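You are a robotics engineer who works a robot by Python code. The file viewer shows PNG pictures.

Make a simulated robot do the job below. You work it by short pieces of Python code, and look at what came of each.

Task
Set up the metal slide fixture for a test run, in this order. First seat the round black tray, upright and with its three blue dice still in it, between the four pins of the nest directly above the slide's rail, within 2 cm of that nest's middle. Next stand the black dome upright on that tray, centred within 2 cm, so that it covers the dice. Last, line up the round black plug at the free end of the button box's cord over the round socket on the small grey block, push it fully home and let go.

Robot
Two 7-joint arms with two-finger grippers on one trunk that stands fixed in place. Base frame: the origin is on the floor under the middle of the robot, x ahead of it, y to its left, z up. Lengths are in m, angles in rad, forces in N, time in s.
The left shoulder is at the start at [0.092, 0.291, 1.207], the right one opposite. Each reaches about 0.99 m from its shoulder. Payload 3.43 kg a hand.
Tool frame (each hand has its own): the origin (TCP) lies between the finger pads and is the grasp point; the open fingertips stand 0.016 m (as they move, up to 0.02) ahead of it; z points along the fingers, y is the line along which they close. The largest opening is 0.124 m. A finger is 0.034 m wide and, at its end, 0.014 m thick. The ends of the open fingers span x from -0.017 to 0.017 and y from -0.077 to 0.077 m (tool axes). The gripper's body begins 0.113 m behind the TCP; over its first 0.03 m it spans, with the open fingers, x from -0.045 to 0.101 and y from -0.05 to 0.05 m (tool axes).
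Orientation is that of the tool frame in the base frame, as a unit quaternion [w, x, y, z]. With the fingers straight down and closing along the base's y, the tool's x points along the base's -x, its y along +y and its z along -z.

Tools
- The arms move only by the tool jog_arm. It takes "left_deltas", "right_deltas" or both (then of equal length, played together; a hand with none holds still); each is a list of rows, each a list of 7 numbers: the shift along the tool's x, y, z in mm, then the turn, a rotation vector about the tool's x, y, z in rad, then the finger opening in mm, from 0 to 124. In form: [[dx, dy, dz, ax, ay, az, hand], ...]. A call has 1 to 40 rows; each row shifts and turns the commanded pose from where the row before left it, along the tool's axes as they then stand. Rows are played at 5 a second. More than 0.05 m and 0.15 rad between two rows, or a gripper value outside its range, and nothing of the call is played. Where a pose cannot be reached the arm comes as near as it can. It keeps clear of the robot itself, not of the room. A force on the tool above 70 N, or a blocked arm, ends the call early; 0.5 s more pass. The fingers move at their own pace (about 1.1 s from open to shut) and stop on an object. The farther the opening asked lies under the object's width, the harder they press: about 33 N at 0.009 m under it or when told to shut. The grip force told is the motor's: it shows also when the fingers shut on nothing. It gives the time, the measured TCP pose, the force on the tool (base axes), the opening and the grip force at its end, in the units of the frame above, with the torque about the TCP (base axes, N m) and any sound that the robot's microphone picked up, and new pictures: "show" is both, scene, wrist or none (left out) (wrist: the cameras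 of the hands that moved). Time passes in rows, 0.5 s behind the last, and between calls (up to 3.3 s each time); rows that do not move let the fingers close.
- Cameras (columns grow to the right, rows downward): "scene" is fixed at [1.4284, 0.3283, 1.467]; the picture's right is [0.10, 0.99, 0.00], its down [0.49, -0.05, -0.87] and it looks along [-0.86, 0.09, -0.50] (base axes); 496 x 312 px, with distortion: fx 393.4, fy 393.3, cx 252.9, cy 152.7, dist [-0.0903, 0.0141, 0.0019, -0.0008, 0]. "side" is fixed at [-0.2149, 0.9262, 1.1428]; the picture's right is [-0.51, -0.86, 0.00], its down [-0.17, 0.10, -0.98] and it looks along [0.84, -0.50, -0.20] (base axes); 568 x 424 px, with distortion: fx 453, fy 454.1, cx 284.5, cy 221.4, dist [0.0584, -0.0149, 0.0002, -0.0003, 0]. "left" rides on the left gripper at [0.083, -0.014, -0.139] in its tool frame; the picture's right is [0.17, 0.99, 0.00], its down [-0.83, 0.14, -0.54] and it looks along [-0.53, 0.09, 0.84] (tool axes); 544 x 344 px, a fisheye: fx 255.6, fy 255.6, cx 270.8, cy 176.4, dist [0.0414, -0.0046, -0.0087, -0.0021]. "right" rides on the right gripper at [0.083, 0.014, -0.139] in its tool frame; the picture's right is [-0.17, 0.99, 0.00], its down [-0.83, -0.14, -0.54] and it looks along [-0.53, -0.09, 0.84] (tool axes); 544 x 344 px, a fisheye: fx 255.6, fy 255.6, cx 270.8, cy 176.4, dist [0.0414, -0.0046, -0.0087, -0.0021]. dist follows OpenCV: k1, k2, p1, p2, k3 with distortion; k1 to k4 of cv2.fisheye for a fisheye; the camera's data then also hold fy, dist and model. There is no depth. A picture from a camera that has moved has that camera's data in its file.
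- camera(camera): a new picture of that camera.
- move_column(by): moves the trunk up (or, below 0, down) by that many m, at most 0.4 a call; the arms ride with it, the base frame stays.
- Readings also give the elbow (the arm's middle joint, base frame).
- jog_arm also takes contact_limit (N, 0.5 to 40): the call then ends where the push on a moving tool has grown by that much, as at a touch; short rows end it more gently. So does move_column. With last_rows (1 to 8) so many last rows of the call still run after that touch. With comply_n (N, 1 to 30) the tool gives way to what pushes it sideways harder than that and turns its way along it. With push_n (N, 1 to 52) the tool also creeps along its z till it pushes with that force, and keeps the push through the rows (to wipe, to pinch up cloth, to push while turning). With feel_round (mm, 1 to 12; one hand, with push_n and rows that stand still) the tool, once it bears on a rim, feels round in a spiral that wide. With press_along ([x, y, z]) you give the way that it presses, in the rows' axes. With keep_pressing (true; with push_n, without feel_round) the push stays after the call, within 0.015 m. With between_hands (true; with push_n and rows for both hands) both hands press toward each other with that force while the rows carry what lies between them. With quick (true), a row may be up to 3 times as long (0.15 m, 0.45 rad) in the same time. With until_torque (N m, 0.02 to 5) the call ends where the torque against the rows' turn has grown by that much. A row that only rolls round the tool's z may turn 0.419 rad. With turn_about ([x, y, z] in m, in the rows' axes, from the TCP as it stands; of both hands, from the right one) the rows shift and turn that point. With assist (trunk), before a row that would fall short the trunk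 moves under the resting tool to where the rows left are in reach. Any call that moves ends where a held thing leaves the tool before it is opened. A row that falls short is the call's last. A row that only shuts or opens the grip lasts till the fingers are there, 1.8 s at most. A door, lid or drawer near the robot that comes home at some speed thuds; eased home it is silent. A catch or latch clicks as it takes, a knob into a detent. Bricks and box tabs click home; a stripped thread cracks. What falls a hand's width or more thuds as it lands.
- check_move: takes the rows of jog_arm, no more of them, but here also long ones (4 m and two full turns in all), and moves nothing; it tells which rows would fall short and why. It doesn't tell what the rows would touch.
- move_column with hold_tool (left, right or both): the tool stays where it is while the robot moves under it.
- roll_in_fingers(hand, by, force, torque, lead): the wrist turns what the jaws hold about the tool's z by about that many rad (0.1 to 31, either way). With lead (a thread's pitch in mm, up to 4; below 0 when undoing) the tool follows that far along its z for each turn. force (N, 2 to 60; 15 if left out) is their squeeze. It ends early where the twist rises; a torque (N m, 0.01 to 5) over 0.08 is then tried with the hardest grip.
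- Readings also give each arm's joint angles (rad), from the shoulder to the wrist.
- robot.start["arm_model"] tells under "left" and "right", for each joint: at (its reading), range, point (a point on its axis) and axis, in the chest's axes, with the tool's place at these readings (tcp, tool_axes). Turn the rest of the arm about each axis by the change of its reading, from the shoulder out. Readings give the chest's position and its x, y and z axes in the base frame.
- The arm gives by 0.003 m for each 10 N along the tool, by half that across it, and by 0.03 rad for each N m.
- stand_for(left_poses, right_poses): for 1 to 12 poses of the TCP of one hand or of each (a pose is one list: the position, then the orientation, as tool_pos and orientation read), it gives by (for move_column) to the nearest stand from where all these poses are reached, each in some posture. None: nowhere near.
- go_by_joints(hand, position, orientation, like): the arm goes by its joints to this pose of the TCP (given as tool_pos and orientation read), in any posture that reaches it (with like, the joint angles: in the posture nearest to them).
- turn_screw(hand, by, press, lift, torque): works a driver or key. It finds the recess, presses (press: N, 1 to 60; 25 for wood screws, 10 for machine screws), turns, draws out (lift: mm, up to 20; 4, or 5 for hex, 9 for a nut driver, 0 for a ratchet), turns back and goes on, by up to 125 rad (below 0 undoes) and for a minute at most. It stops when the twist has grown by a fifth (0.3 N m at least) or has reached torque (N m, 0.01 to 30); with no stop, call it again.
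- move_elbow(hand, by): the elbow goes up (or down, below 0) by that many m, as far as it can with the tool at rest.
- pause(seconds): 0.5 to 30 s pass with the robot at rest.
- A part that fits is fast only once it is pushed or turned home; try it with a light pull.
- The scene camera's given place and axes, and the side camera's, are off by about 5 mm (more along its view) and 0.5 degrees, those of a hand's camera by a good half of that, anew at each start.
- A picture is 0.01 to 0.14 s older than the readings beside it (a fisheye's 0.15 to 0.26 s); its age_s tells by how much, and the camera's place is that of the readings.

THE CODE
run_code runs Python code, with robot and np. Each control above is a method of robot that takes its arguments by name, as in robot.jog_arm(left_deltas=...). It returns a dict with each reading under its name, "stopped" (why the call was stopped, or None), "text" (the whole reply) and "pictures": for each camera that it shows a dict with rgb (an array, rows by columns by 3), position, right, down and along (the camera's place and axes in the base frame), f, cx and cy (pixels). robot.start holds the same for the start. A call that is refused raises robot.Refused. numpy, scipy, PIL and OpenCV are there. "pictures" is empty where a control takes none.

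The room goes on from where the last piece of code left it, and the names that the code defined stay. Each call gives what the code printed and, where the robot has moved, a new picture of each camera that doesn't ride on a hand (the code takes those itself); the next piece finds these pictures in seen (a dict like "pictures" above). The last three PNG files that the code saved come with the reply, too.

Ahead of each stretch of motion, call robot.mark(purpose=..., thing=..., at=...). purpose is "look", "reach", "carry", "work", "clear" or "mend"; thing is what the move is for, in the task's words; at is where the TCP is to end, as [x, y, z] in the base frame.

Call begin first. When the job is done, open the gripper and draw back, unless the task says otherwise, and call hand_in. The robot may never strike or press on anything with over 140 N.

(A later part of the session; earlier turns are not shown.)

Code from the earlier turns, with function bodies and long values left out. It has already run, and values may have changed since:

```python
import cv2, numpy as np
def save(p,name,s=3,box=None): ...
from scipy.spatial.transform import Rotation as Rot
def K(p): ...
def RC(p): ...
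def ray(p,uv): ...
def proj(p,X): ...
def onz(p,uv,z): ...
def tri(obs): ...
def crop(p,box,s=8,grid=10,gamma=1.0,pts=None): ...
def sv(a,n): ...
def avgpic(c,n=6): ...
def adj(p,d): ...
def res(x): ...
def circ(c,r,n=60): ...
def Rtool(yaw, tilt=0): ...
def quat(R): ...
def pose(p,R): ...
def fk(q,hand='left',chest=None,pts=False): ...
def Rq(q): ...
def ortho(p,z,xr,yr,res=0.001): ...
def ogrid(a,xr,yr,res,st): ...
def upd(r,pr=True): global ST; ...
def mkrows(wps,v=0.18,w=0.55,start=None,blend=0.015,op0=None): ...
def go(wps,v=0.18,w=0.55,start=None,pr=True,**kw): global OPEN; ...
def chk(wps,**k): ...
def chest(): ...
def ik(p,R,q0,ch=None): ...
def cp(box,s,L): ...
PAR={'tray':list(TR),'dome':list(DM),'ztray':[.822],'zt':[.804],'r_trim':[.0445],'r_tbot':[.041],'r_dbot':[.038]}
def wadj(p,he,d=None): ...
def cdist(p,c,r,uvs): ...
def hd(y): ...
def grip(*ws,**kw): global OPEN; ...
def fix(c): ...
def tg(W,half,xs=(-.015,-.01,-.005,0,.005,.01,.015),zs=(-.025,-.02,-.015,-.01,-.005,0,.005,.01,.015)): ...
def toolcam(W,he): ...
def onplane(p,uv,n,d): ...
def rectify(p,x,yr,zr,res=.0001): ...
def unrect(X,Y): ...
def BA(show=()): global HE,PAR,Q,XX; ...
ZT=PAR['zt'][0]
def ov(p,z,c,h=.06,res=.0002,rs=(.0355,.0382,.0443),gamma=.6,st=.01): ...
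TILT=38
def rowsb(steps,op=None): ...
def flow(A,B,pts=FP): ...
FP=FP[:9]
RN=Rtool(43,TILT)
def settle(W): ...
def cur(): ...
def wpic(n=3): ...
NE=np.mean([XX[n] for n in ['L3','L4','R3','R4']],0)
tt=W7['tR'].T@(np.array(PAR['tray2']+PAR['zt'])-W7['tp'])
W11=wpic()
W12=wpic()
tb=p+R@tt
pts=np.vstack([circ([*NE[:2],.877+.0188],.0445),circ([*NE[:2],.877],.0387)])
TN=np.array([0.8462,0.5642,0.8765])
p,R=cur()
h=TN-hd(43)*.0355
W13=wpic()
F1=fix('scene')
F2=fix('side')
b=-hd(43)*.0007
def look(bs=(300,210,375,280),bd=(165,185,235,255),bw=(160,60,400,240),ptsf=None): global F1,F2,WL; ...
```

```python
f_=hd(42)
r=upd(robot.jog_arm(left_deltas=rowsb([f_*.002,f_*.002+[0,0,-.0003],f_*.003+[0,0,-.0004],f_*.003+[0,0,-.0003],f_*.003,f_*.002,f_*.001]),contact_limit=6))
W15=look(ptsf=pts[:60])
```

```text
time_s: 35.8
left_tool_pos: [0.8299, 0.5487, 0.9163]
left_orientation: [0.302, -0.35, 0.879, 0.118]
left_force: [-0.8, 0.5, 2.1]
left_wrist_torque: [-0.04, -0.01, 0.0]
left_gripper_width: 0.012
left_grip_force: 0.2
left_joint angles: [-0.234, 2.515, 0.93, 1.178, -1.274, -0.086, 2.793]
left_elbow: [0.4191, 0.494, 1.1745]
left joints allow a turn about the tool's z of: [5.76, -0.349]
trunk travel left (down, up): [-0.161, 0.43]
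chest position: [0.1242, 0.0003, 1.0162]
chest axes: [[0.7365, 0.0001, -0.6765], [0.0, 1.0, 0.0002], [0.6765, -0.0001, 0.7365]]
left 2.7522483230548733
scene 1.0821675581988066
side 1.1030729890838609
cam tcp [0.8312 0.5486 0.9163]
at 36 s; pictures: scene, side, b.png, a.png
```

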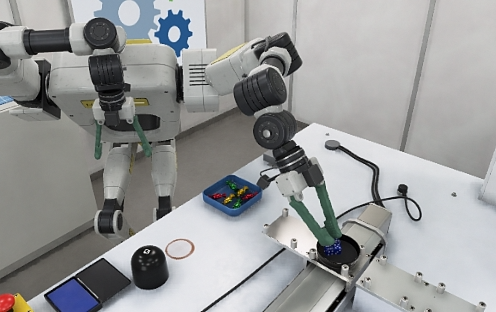

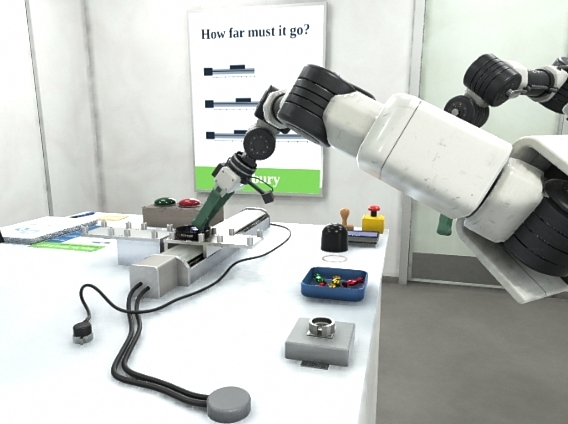

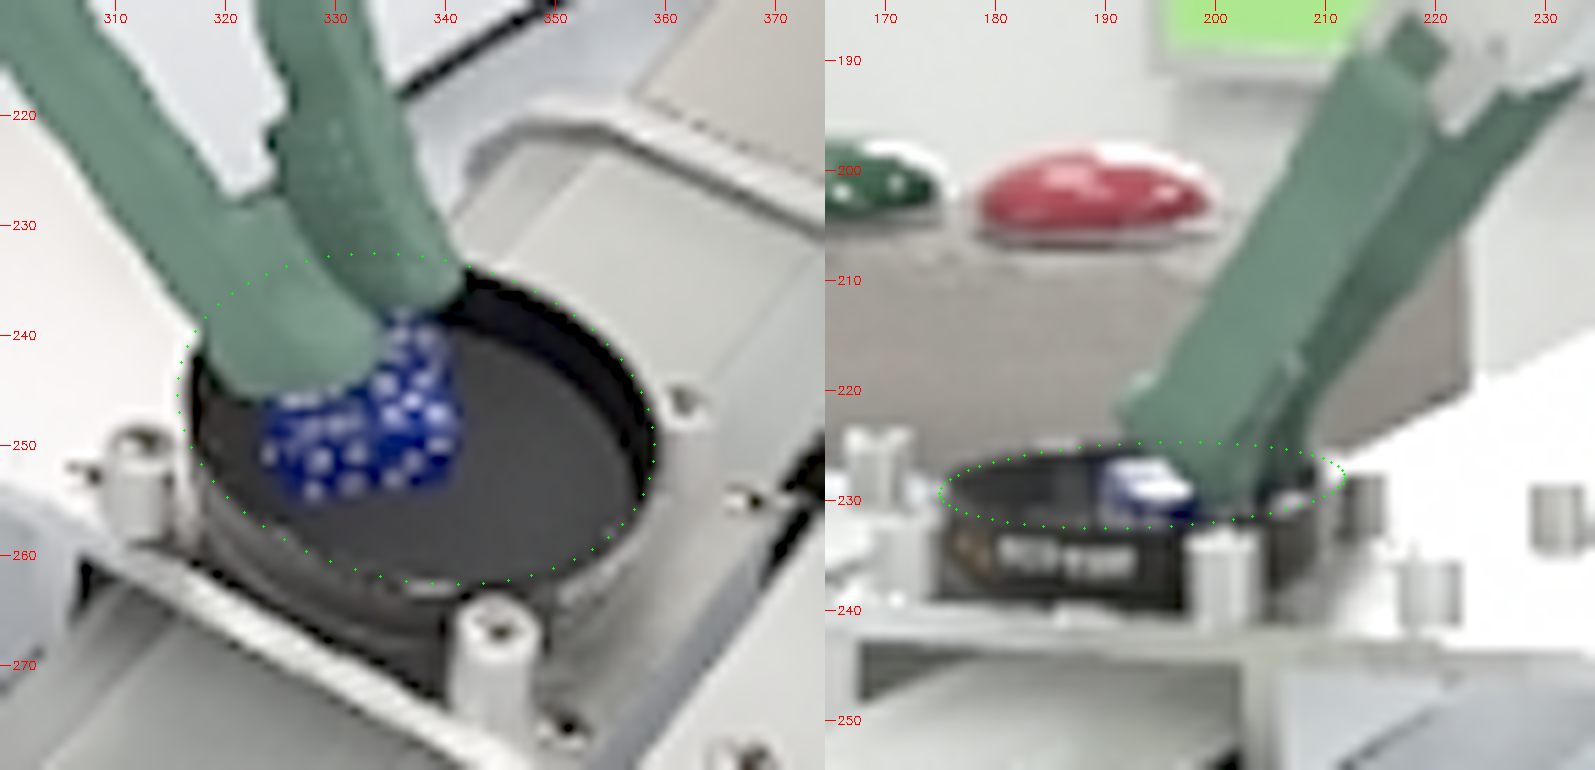

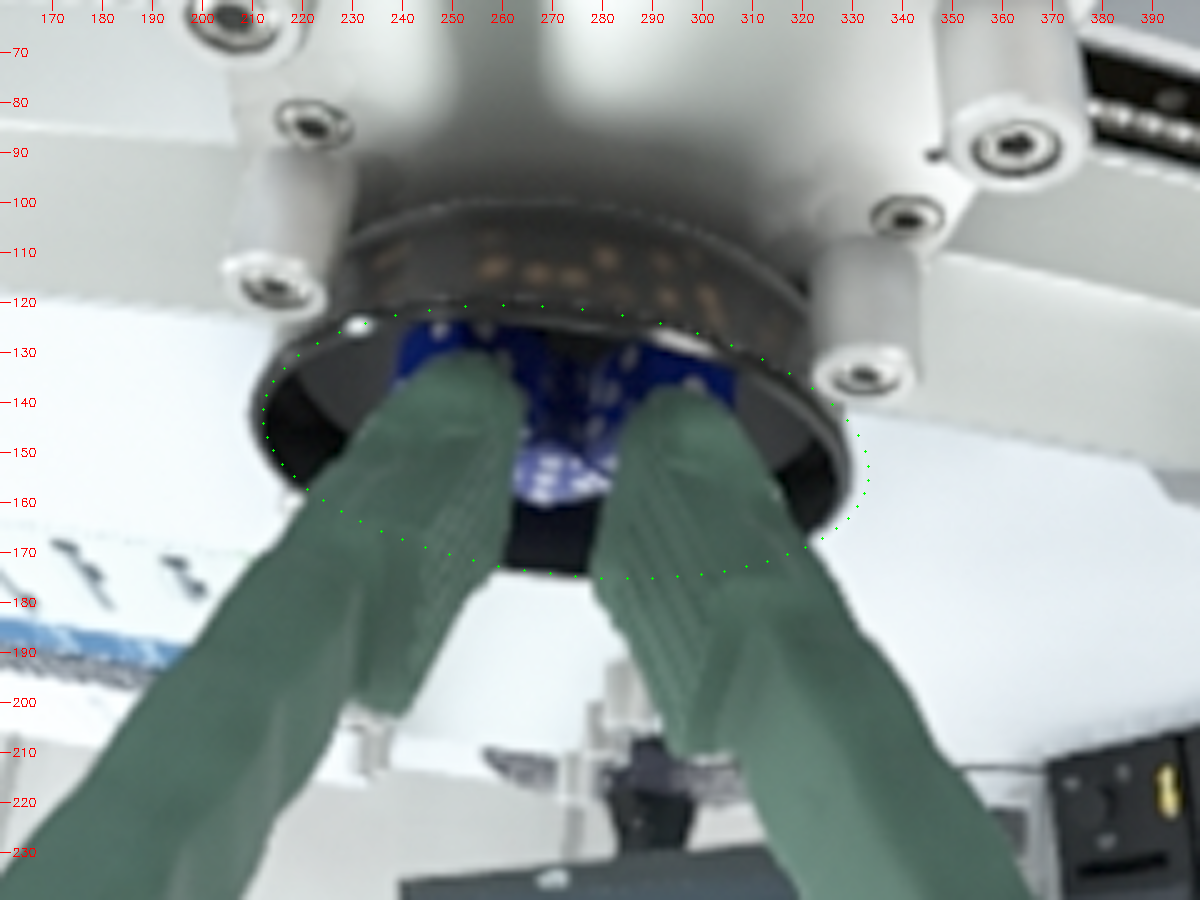

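```python
DM=np.array(PAR['dome'])
robot.mark(purpose='reach',thing='black dome',at=[float(DM[0]),float(DM[1]),.84])
p,R=cur()
go([(p+[0,0,.012],RN,12,.04),(p+[0,-.005,.045],Rtool(38,TILT),85,.06)],pr=False)
W16=look(ptsf=pts[:60],bw=(160,0,400,180))
sv(np.hstack([ov(wadj(W16,HE),.8965,TN),ov(F1,.8975,TN)]),'c.png')
```

```text
rows 7 err mm [-0.6858  0.7995  1.0204] rot err [0.0002 0.001  0.0048]
left 7.732089204956747
scene 1.0797817884536993
side 1.1084338677161465
cam tcp [0.8305 0.5444 0.9623]
at 37 s; pictures: scene, side, b.png, a.png, c.png
```

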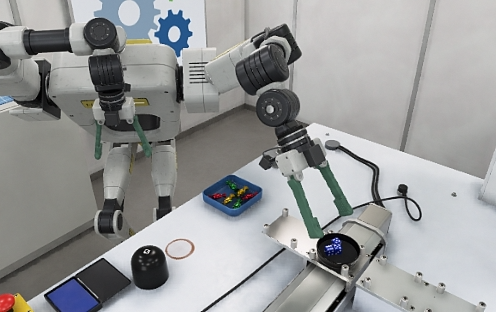

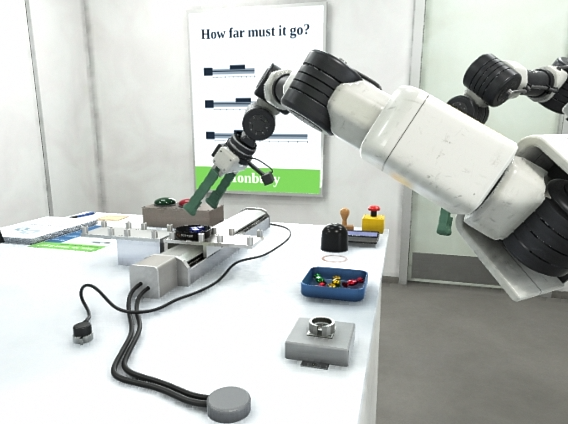

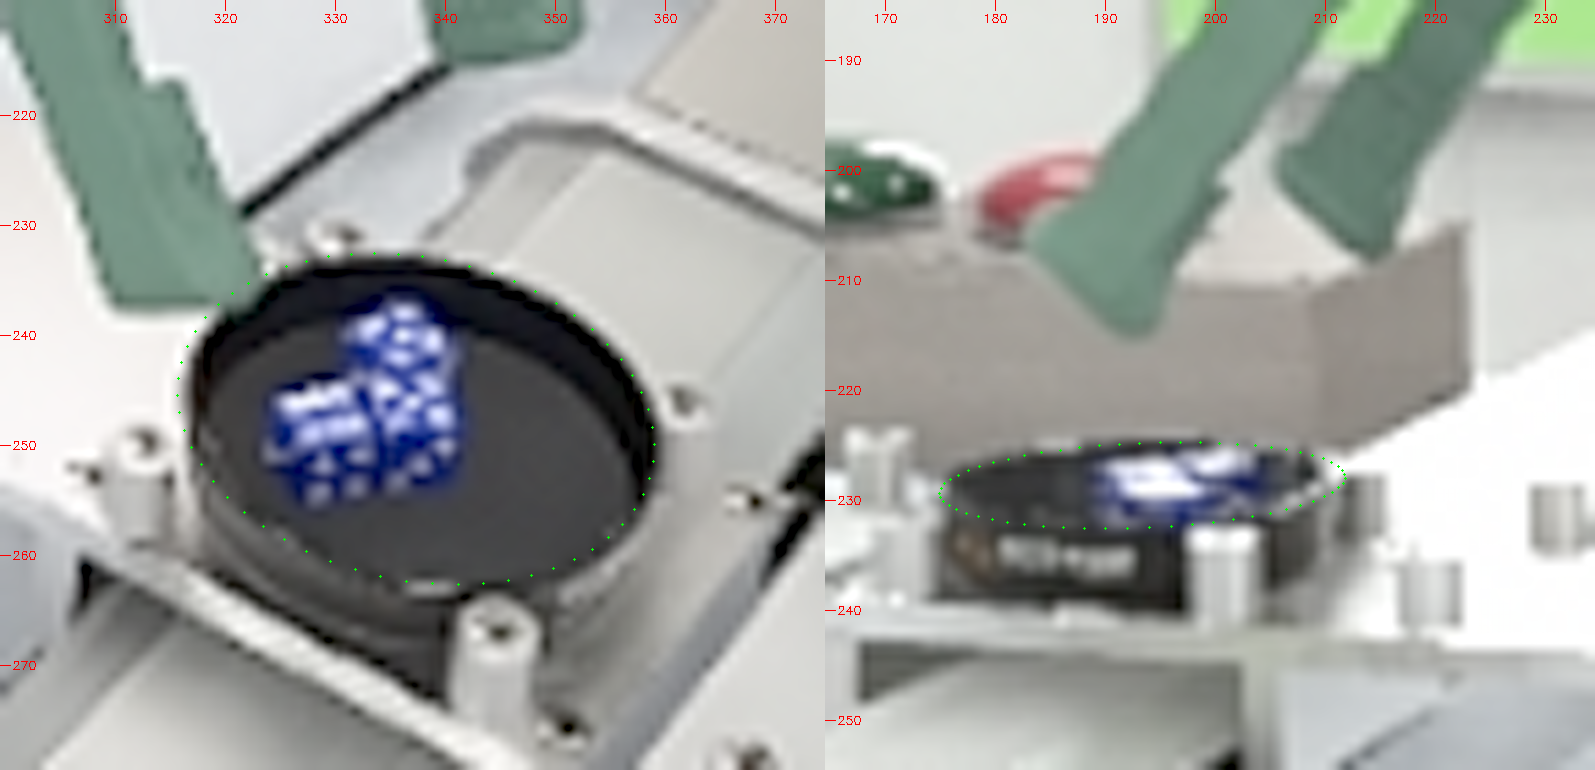

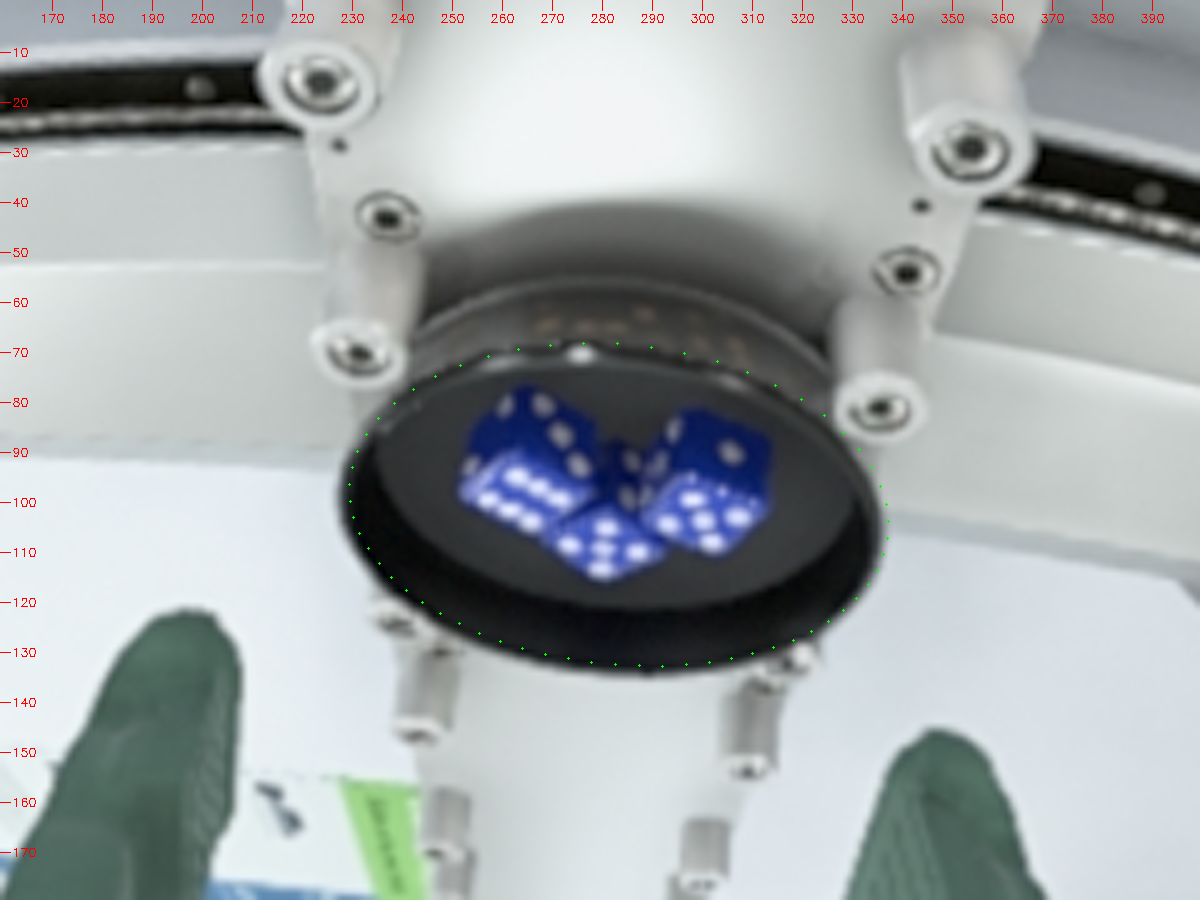

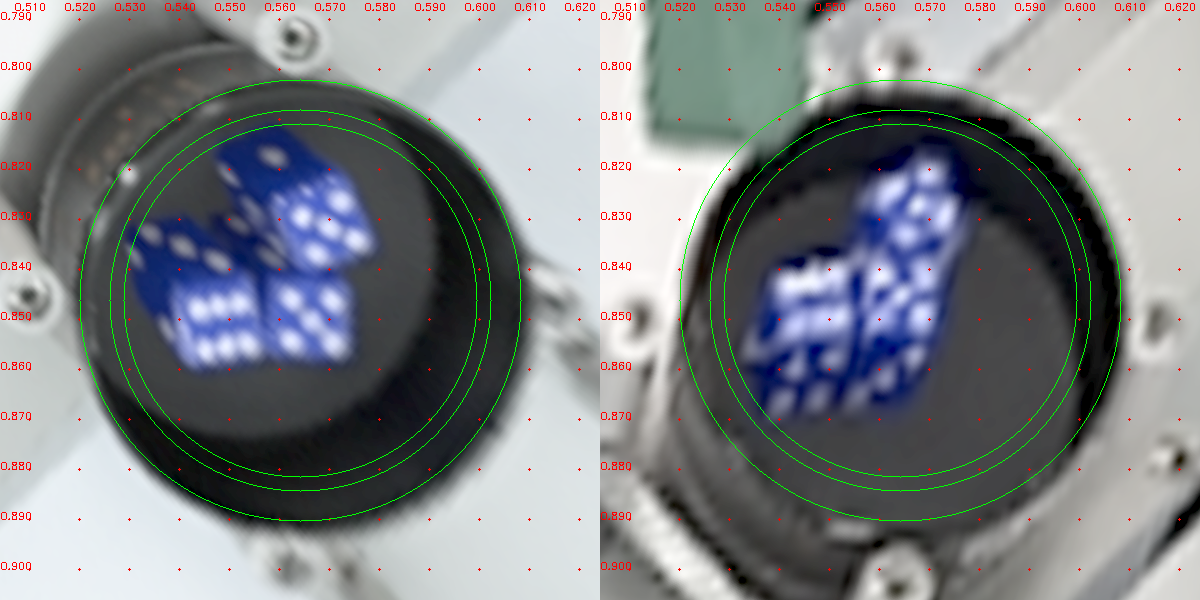

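```python
TN=np.array([0.8472,0.5640,0.8765])
RD=Rtool(-25,35)
gd=np.array([*DM,.8425])+hd(-25)*.002
wp=[([.775,.27,.945],Rtool(-15,35),104,.2),(gd-RD[:,2]*.075,RD,104,.15),(gd,RD,100,.09)]
chk(wp)
go(wp)
ptsd=np.vstack([circ([*DM,ZT],.0382)])
W17=look(bs=(115,215,190,295),bd=(295,185,375,265),bw=(160,60,400,260),ptsf=ptsd)
```

```text
19 every row is in reach
time_s: 41.7
left_tool_pos: [0.7959, 0.1718, 0.8427]
left_orientation: [0.295, 0.206, 0.931, -0.064]
left_force: [0.7, 0.0, -0.5]
left_wrist_torque: [-0.02, 0.01, 0.0]
left_gripper_width: 0.1013
left_grip_force: 0.0
left_joint angles: [-0.635, 2.56, 1.604, 1.602, -1.194, -0.178, 2.143]
left_elbow: [0.472, 0.4757, 1.0705]
left hand out of reach, approached as far as the arm can: row 19 (row 19: joint 2 at its end (1 is at the shoulder); short by 0.004 m and 0.0 rad)
left joints allow a turn about the tool's z of: [5.061, -0.873]
trunk travel left (down, up): [-0.161, 0.43]
chest position: [0.1242, -0.0015, 1.0185]
chest axes: [[0.7367, 0.0001, -0.6762], [0.0, 1.0, 0.0002], [0.6762, -0.0001, 0.7367]]
rows 19 err mm [-3.3526  3.009   1.0715] rot err [-0.0002 -0.005  -0.0004]
left 4.8207260154631735
scene 1.085441480074739
side 1.0904318130804316
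cam tcp [0.7952 0.1711 0.8436]
at 42 s; pictures: scene, side, b.png, a.png
```

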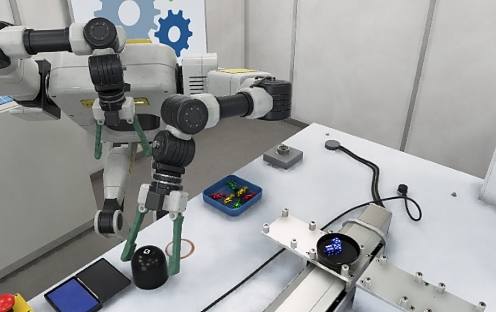

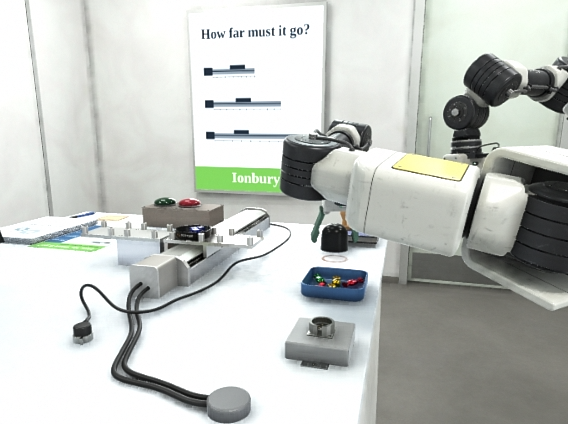

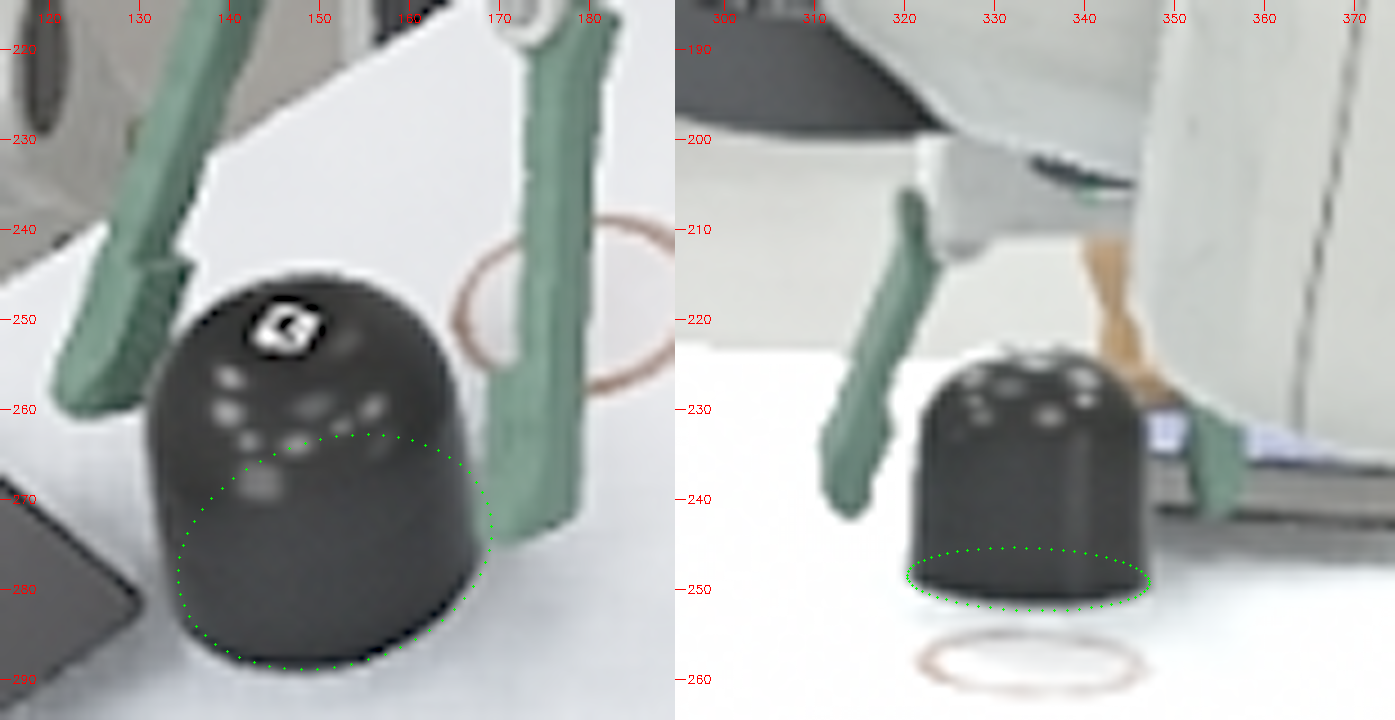

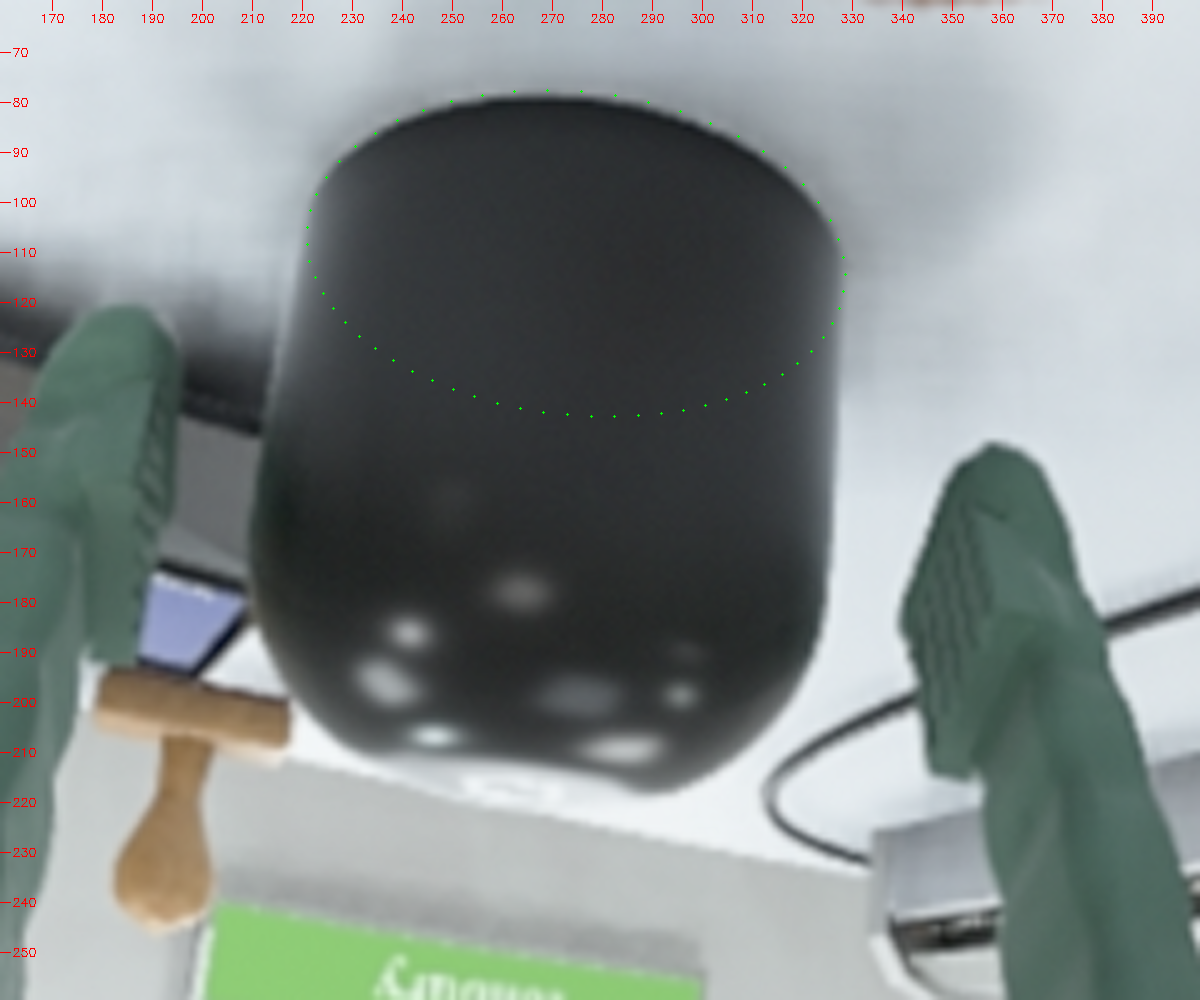

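```python
grip(78,68)
W18=look(bs=(115,215,190,295),bd=(295,185,375,265),bw=(160,60,400,260),ptsf=ptsd)
```

```text
time_s: 43.1
left_tool_pos: [0.7961, 0.1719, 0.8423]
left_orientation: [0.294, 0.206, 0.931, -0.064]
left_force: [-0.5, 0.2, -0.7]
left_mean force: [-0.08, 0.07, 0.21]
left_wrist_torque: [0.0, 0.03, 0.0]
left_gripper_width: 0.075
left_grip_force: 19.6
left_joint angles: [-0.635, 2.56, 1.602, 1.6, -1.194, -0.178, 2.143]
left_elbow: [0.4701, 0.4762, 1.0703]
left joints allow a turn about the tool's z of: [5.061, -0.873]
trunk travel left (down, up): [-0.161, 0.43]
chest position: [0.1243, -0.0013, 1.0184]
chest axes: [[0.7367, 0.0, -0.6763], [0.0, 1.0, 0.0], [0.6763, 0.0, 0.7367]]
left 9.298364005054864
scene 1.08114881738752
side 1.0938914579714438
cam tcp [0.7955 0.1712 0.8431]
at 43 s; pictures: scene, side, b.png, a.png
```

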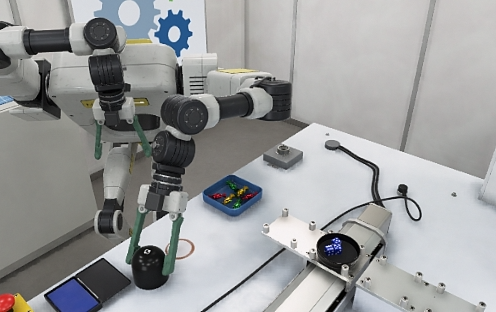

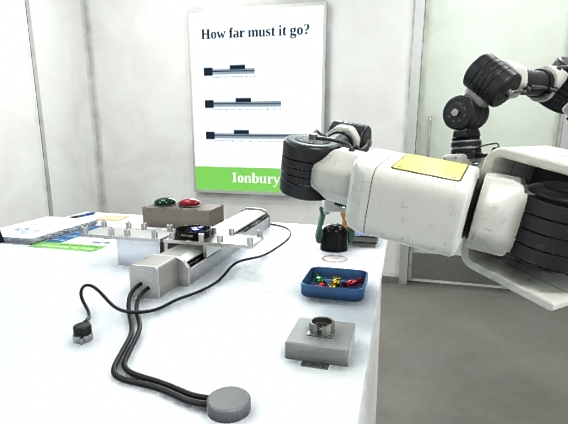

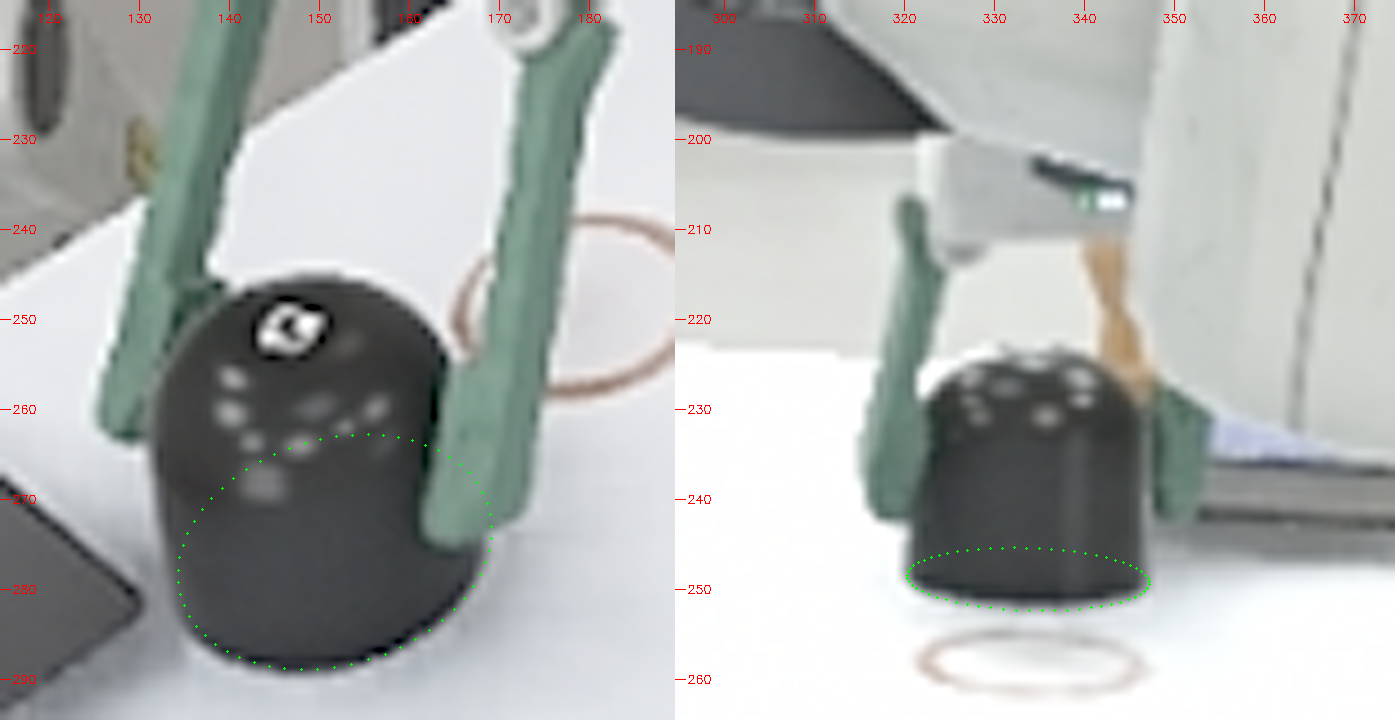

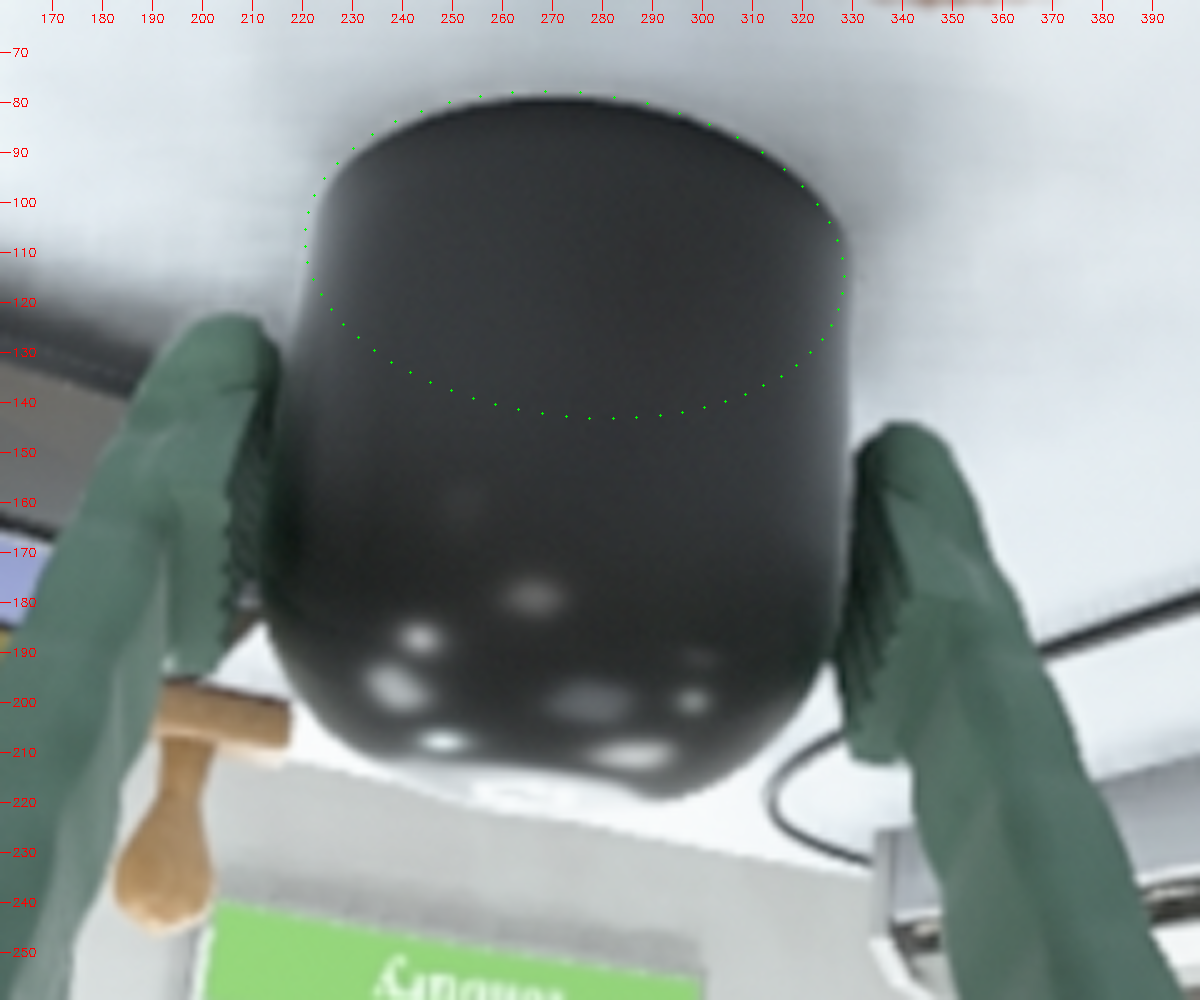

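```python
robot.mark(purpose='carry',thing='black dome',at=[float(TN[0]),float(TN[1]),.924])
p,R=cur(); dt=R.T@(np.array([*DM,ZT])+hd(65)*.001-p); da=R.T@[0,0,1]
go([(p+[-.003,.01,.03],R)],v=.05)
W19=look(bs=(115,205,190,285),bd=(295,185,375,265),bw=(160,60,400,260))
```

```text
time_s: 44.6
left_tool_pos: [0.7942, 0.1823, 0.8732]
left_orientation: [0.294, 0.206, 0.931, -0.064]
left_force: [0.3, 0.1, -0.3]
left_wrist_torque: [0.01, 0.03, -0.03]
left_gripper_width: 0.075
left_grip_force: 19.2
left_joint angles: [-0.579, 2.546, 1.609, 1.599, -1.229, -0.127, 2.145]
left_elbow: [0.4647, 0.4792, 1.0906]
left joints allow a turn about the tool's z of: [5.236, -0.873]
trunk travel left (down, up): [-0.161, 0.43]
chest position: [0.1244, -0.0013, 1.0184]
chest axes: [[0.7366, 0.0, -0.6763], [0.0, 1.0, 0.0], [0.6763, 0.0, 0.7366]]
rows 6 err mm [ 1.3713  0.8782 -0.0554] rot err [ 0.0014  0.0013 -0.0008]
left 1.227205125291939
scene 1.0827875209748055
side 1.0899487520462436
cam tcp [0.7939 0.1821 0.8731]
at 45 s; pictures: scene, side, b.png, a.png
```

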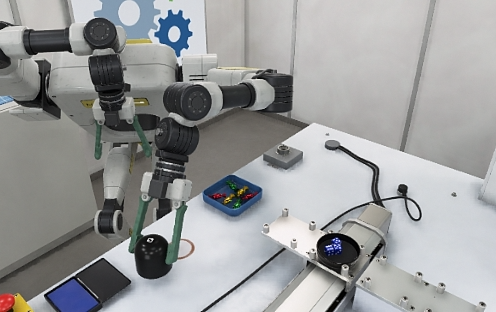

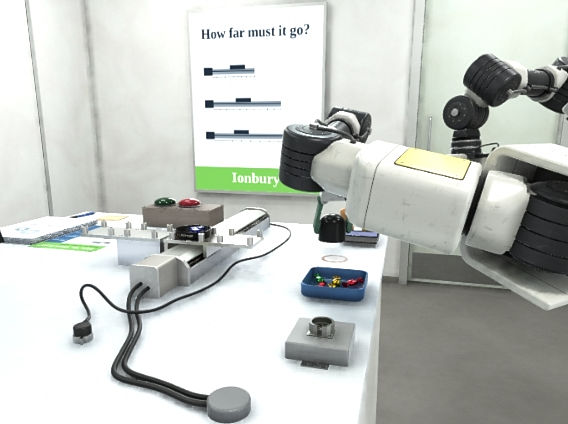

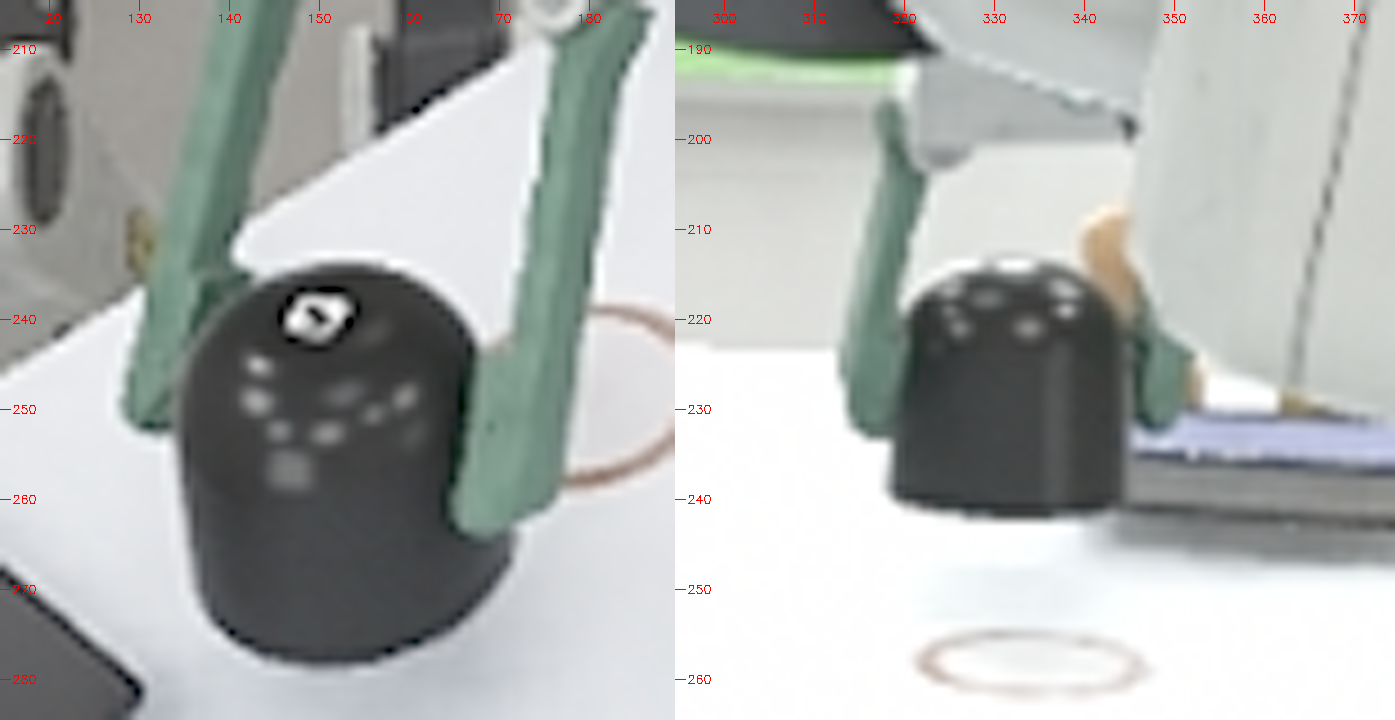

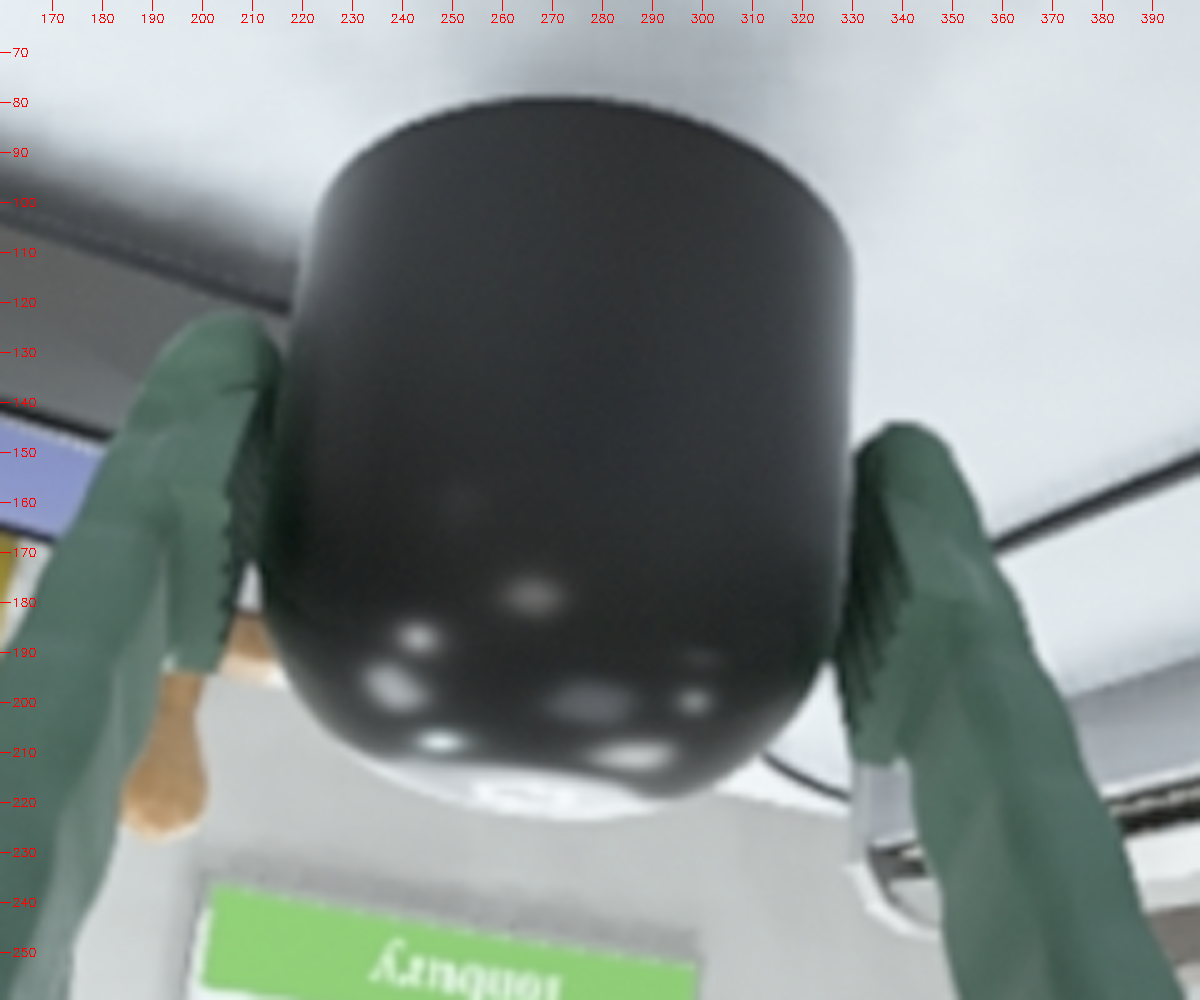

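```python
p,R=cur()
RN2=Rot.from_euler('z',40,degrees=True).as_matrix()@W18['tR']
tgt=np.array([*TN[:2],.909])-RN2@dt
wp=[([.795,.29,.965],Rtool(-14,35),None,.13),(tgt+[-.004,-.015,.016],RN2,None,.15),(tgt,RN2,None,.06)]
chk(wp); go(wp)
p,R=cur(); db=p+R@dt; print(db,R@da)
W20=look(bs=(300,190,380,275),bd=(160,170,230,255),bw=(160,30,400,230),ptsf=np.vstack([circ([*TN[:2],db[2]],.0382),circ(TN+[0,0,.0188],.0445)]))
```

```text
19 every row is in reach
time_s: 48.9
left_tool_pos: [0.8438, 0.5638, 0.9495]
left_orientation: [0.299, -0.125, 0.945, 0.04]
left_force: [-0.1, 0.3, -0.3]
left_wrist_torque: [0.02, 0.0, -0.04]
left_gripper_width: 0.075
left_grip_force: 19.4
left_joint angles: [-0.239, 2.374, 1.101, 1.051, -1.197, 0.08, 2.114]
left_elbow: [0.3979, 0.5362, 1.1562]
left joints allow a turn about the tool's z of: [5.411, -1.047]
trunk travel left (down, up): [-0.161, 0.43]
chest position: [0.123, -0.0003, 1.0175]
chest axes: [[0.7359, 0.0, -0.677], [0.0, 1.0, 0.0], [0.677, 0.0, 0.7359]]
rows 19 err mm [-0.087   1.067   0.4784] rot err [0.001  0.0006 0.0022]
[0.8471 0.5651 0.9095] [ 0.0006 -0.001   1.    ]
left 6.900815856681043
scene 1.0819554457268274
side 1.1099322518441657
cam tcp [0.8449 0.565  0.9511]
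at 49 s; pictures: scene, side, b.png, a.png
```

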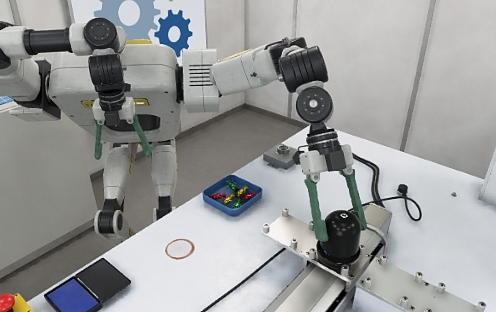

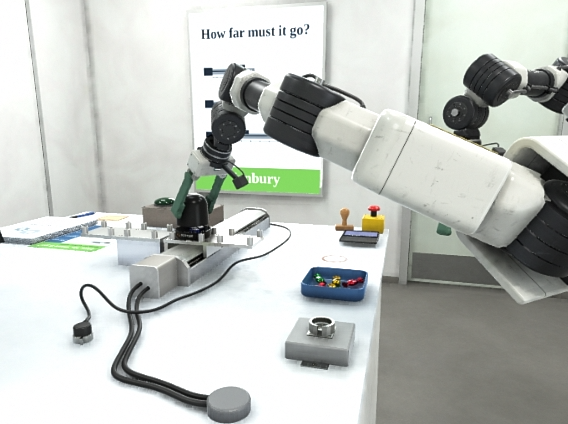

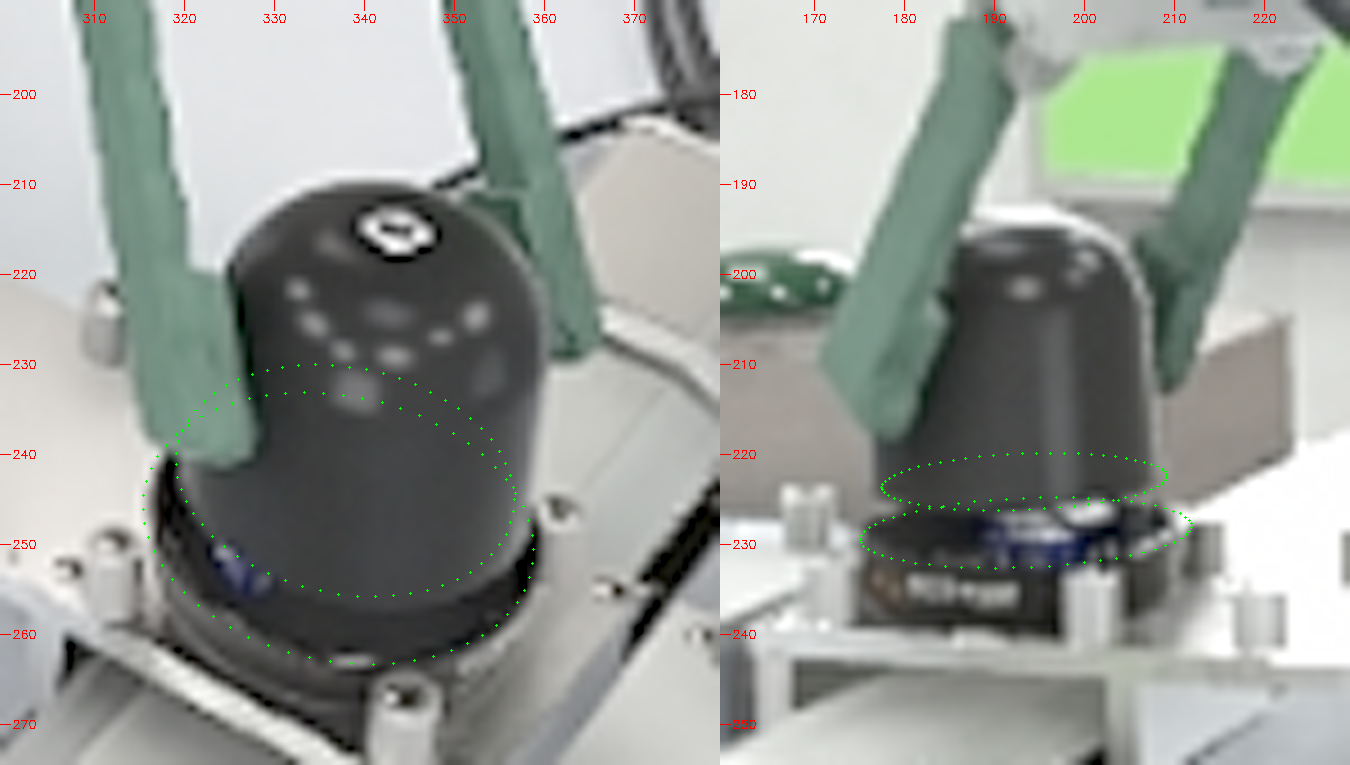

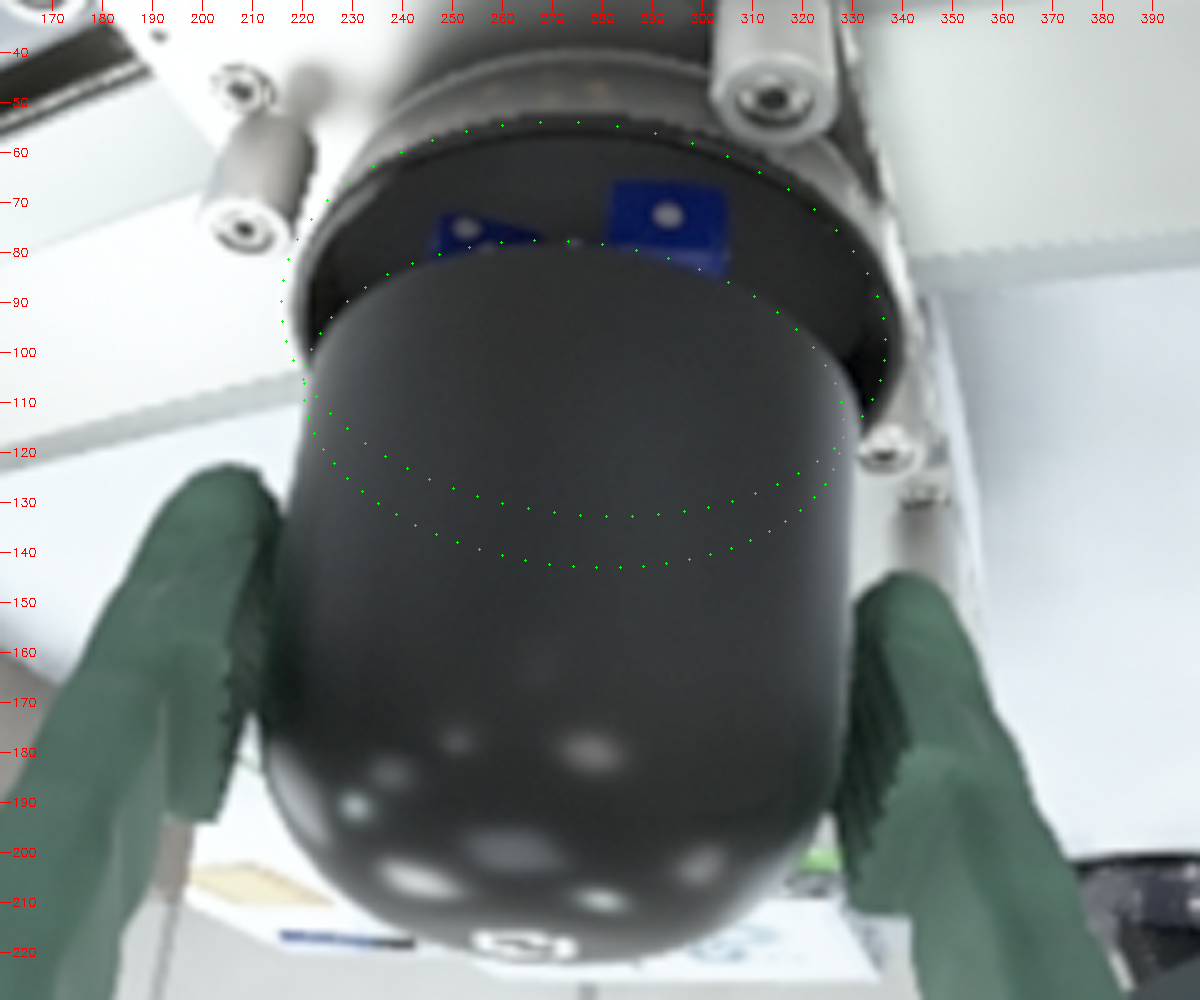

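```python
r=upd(robot.jog_arm(left_deltas=rowsb([[0,0,-.002]]+[[0,0,-.004]]*4+[[0,0,-.003]]+[[0,0,-.0015]]*8),contact_limit=2.5))
p,R=cur(); db=p+R@dt; print(db,R@da)
W21=look(bs=(300,190,380,275),bd=(160,170,230,255),bw=(160,30,400,230),ptsf=np.vstack([circ(TN+[0,0,.0188],.0445)]))
```

```text
time_s: 51.7
left_tool_pos: [0.8438, 0.5635, 0.9239]
left_orientation: [0.299, -0.125, 0.945, 0.04]
left_force: [1.2, -0.2, 0.6]
left_wrist_torque: [0.01, 0.01, 0.02]
left_gripper_width: 0.075
left_grip_force: 19.6
left_joint angles: [-0.269, 2.344, 1.098, 1.107, -1.157, 0.049, 2.143]
left_elbow: [0.393, 0.5479, 1.1467]
left joints allow a turn about the tool's z of: [5.585, -1.047]
trunk travel left (down, up): [-0.16, 0.43]
chest position: [0.123, -0.0003, 1.0175]
chest axes: [[0.7359, 0.0, -0.6771], [0.0, 1.0, 0.0], [0.6771, 0.0, 0.7359]]
stopped in row 12 (left hand): the force on the tool changed by as much as was asked; the commanded pose now lies on the row's line, as far along as the tool got
[0.8453 0.5635 0.8823] [0.0029 0.0005 1.    ]
left 4.38901576555539
scene 1.083627005007262
side 1.107947672229173
cam tcp [0.8433 0.5635 0.9239]
at 52 s; pictures: scene, side, b.png, a.png
```

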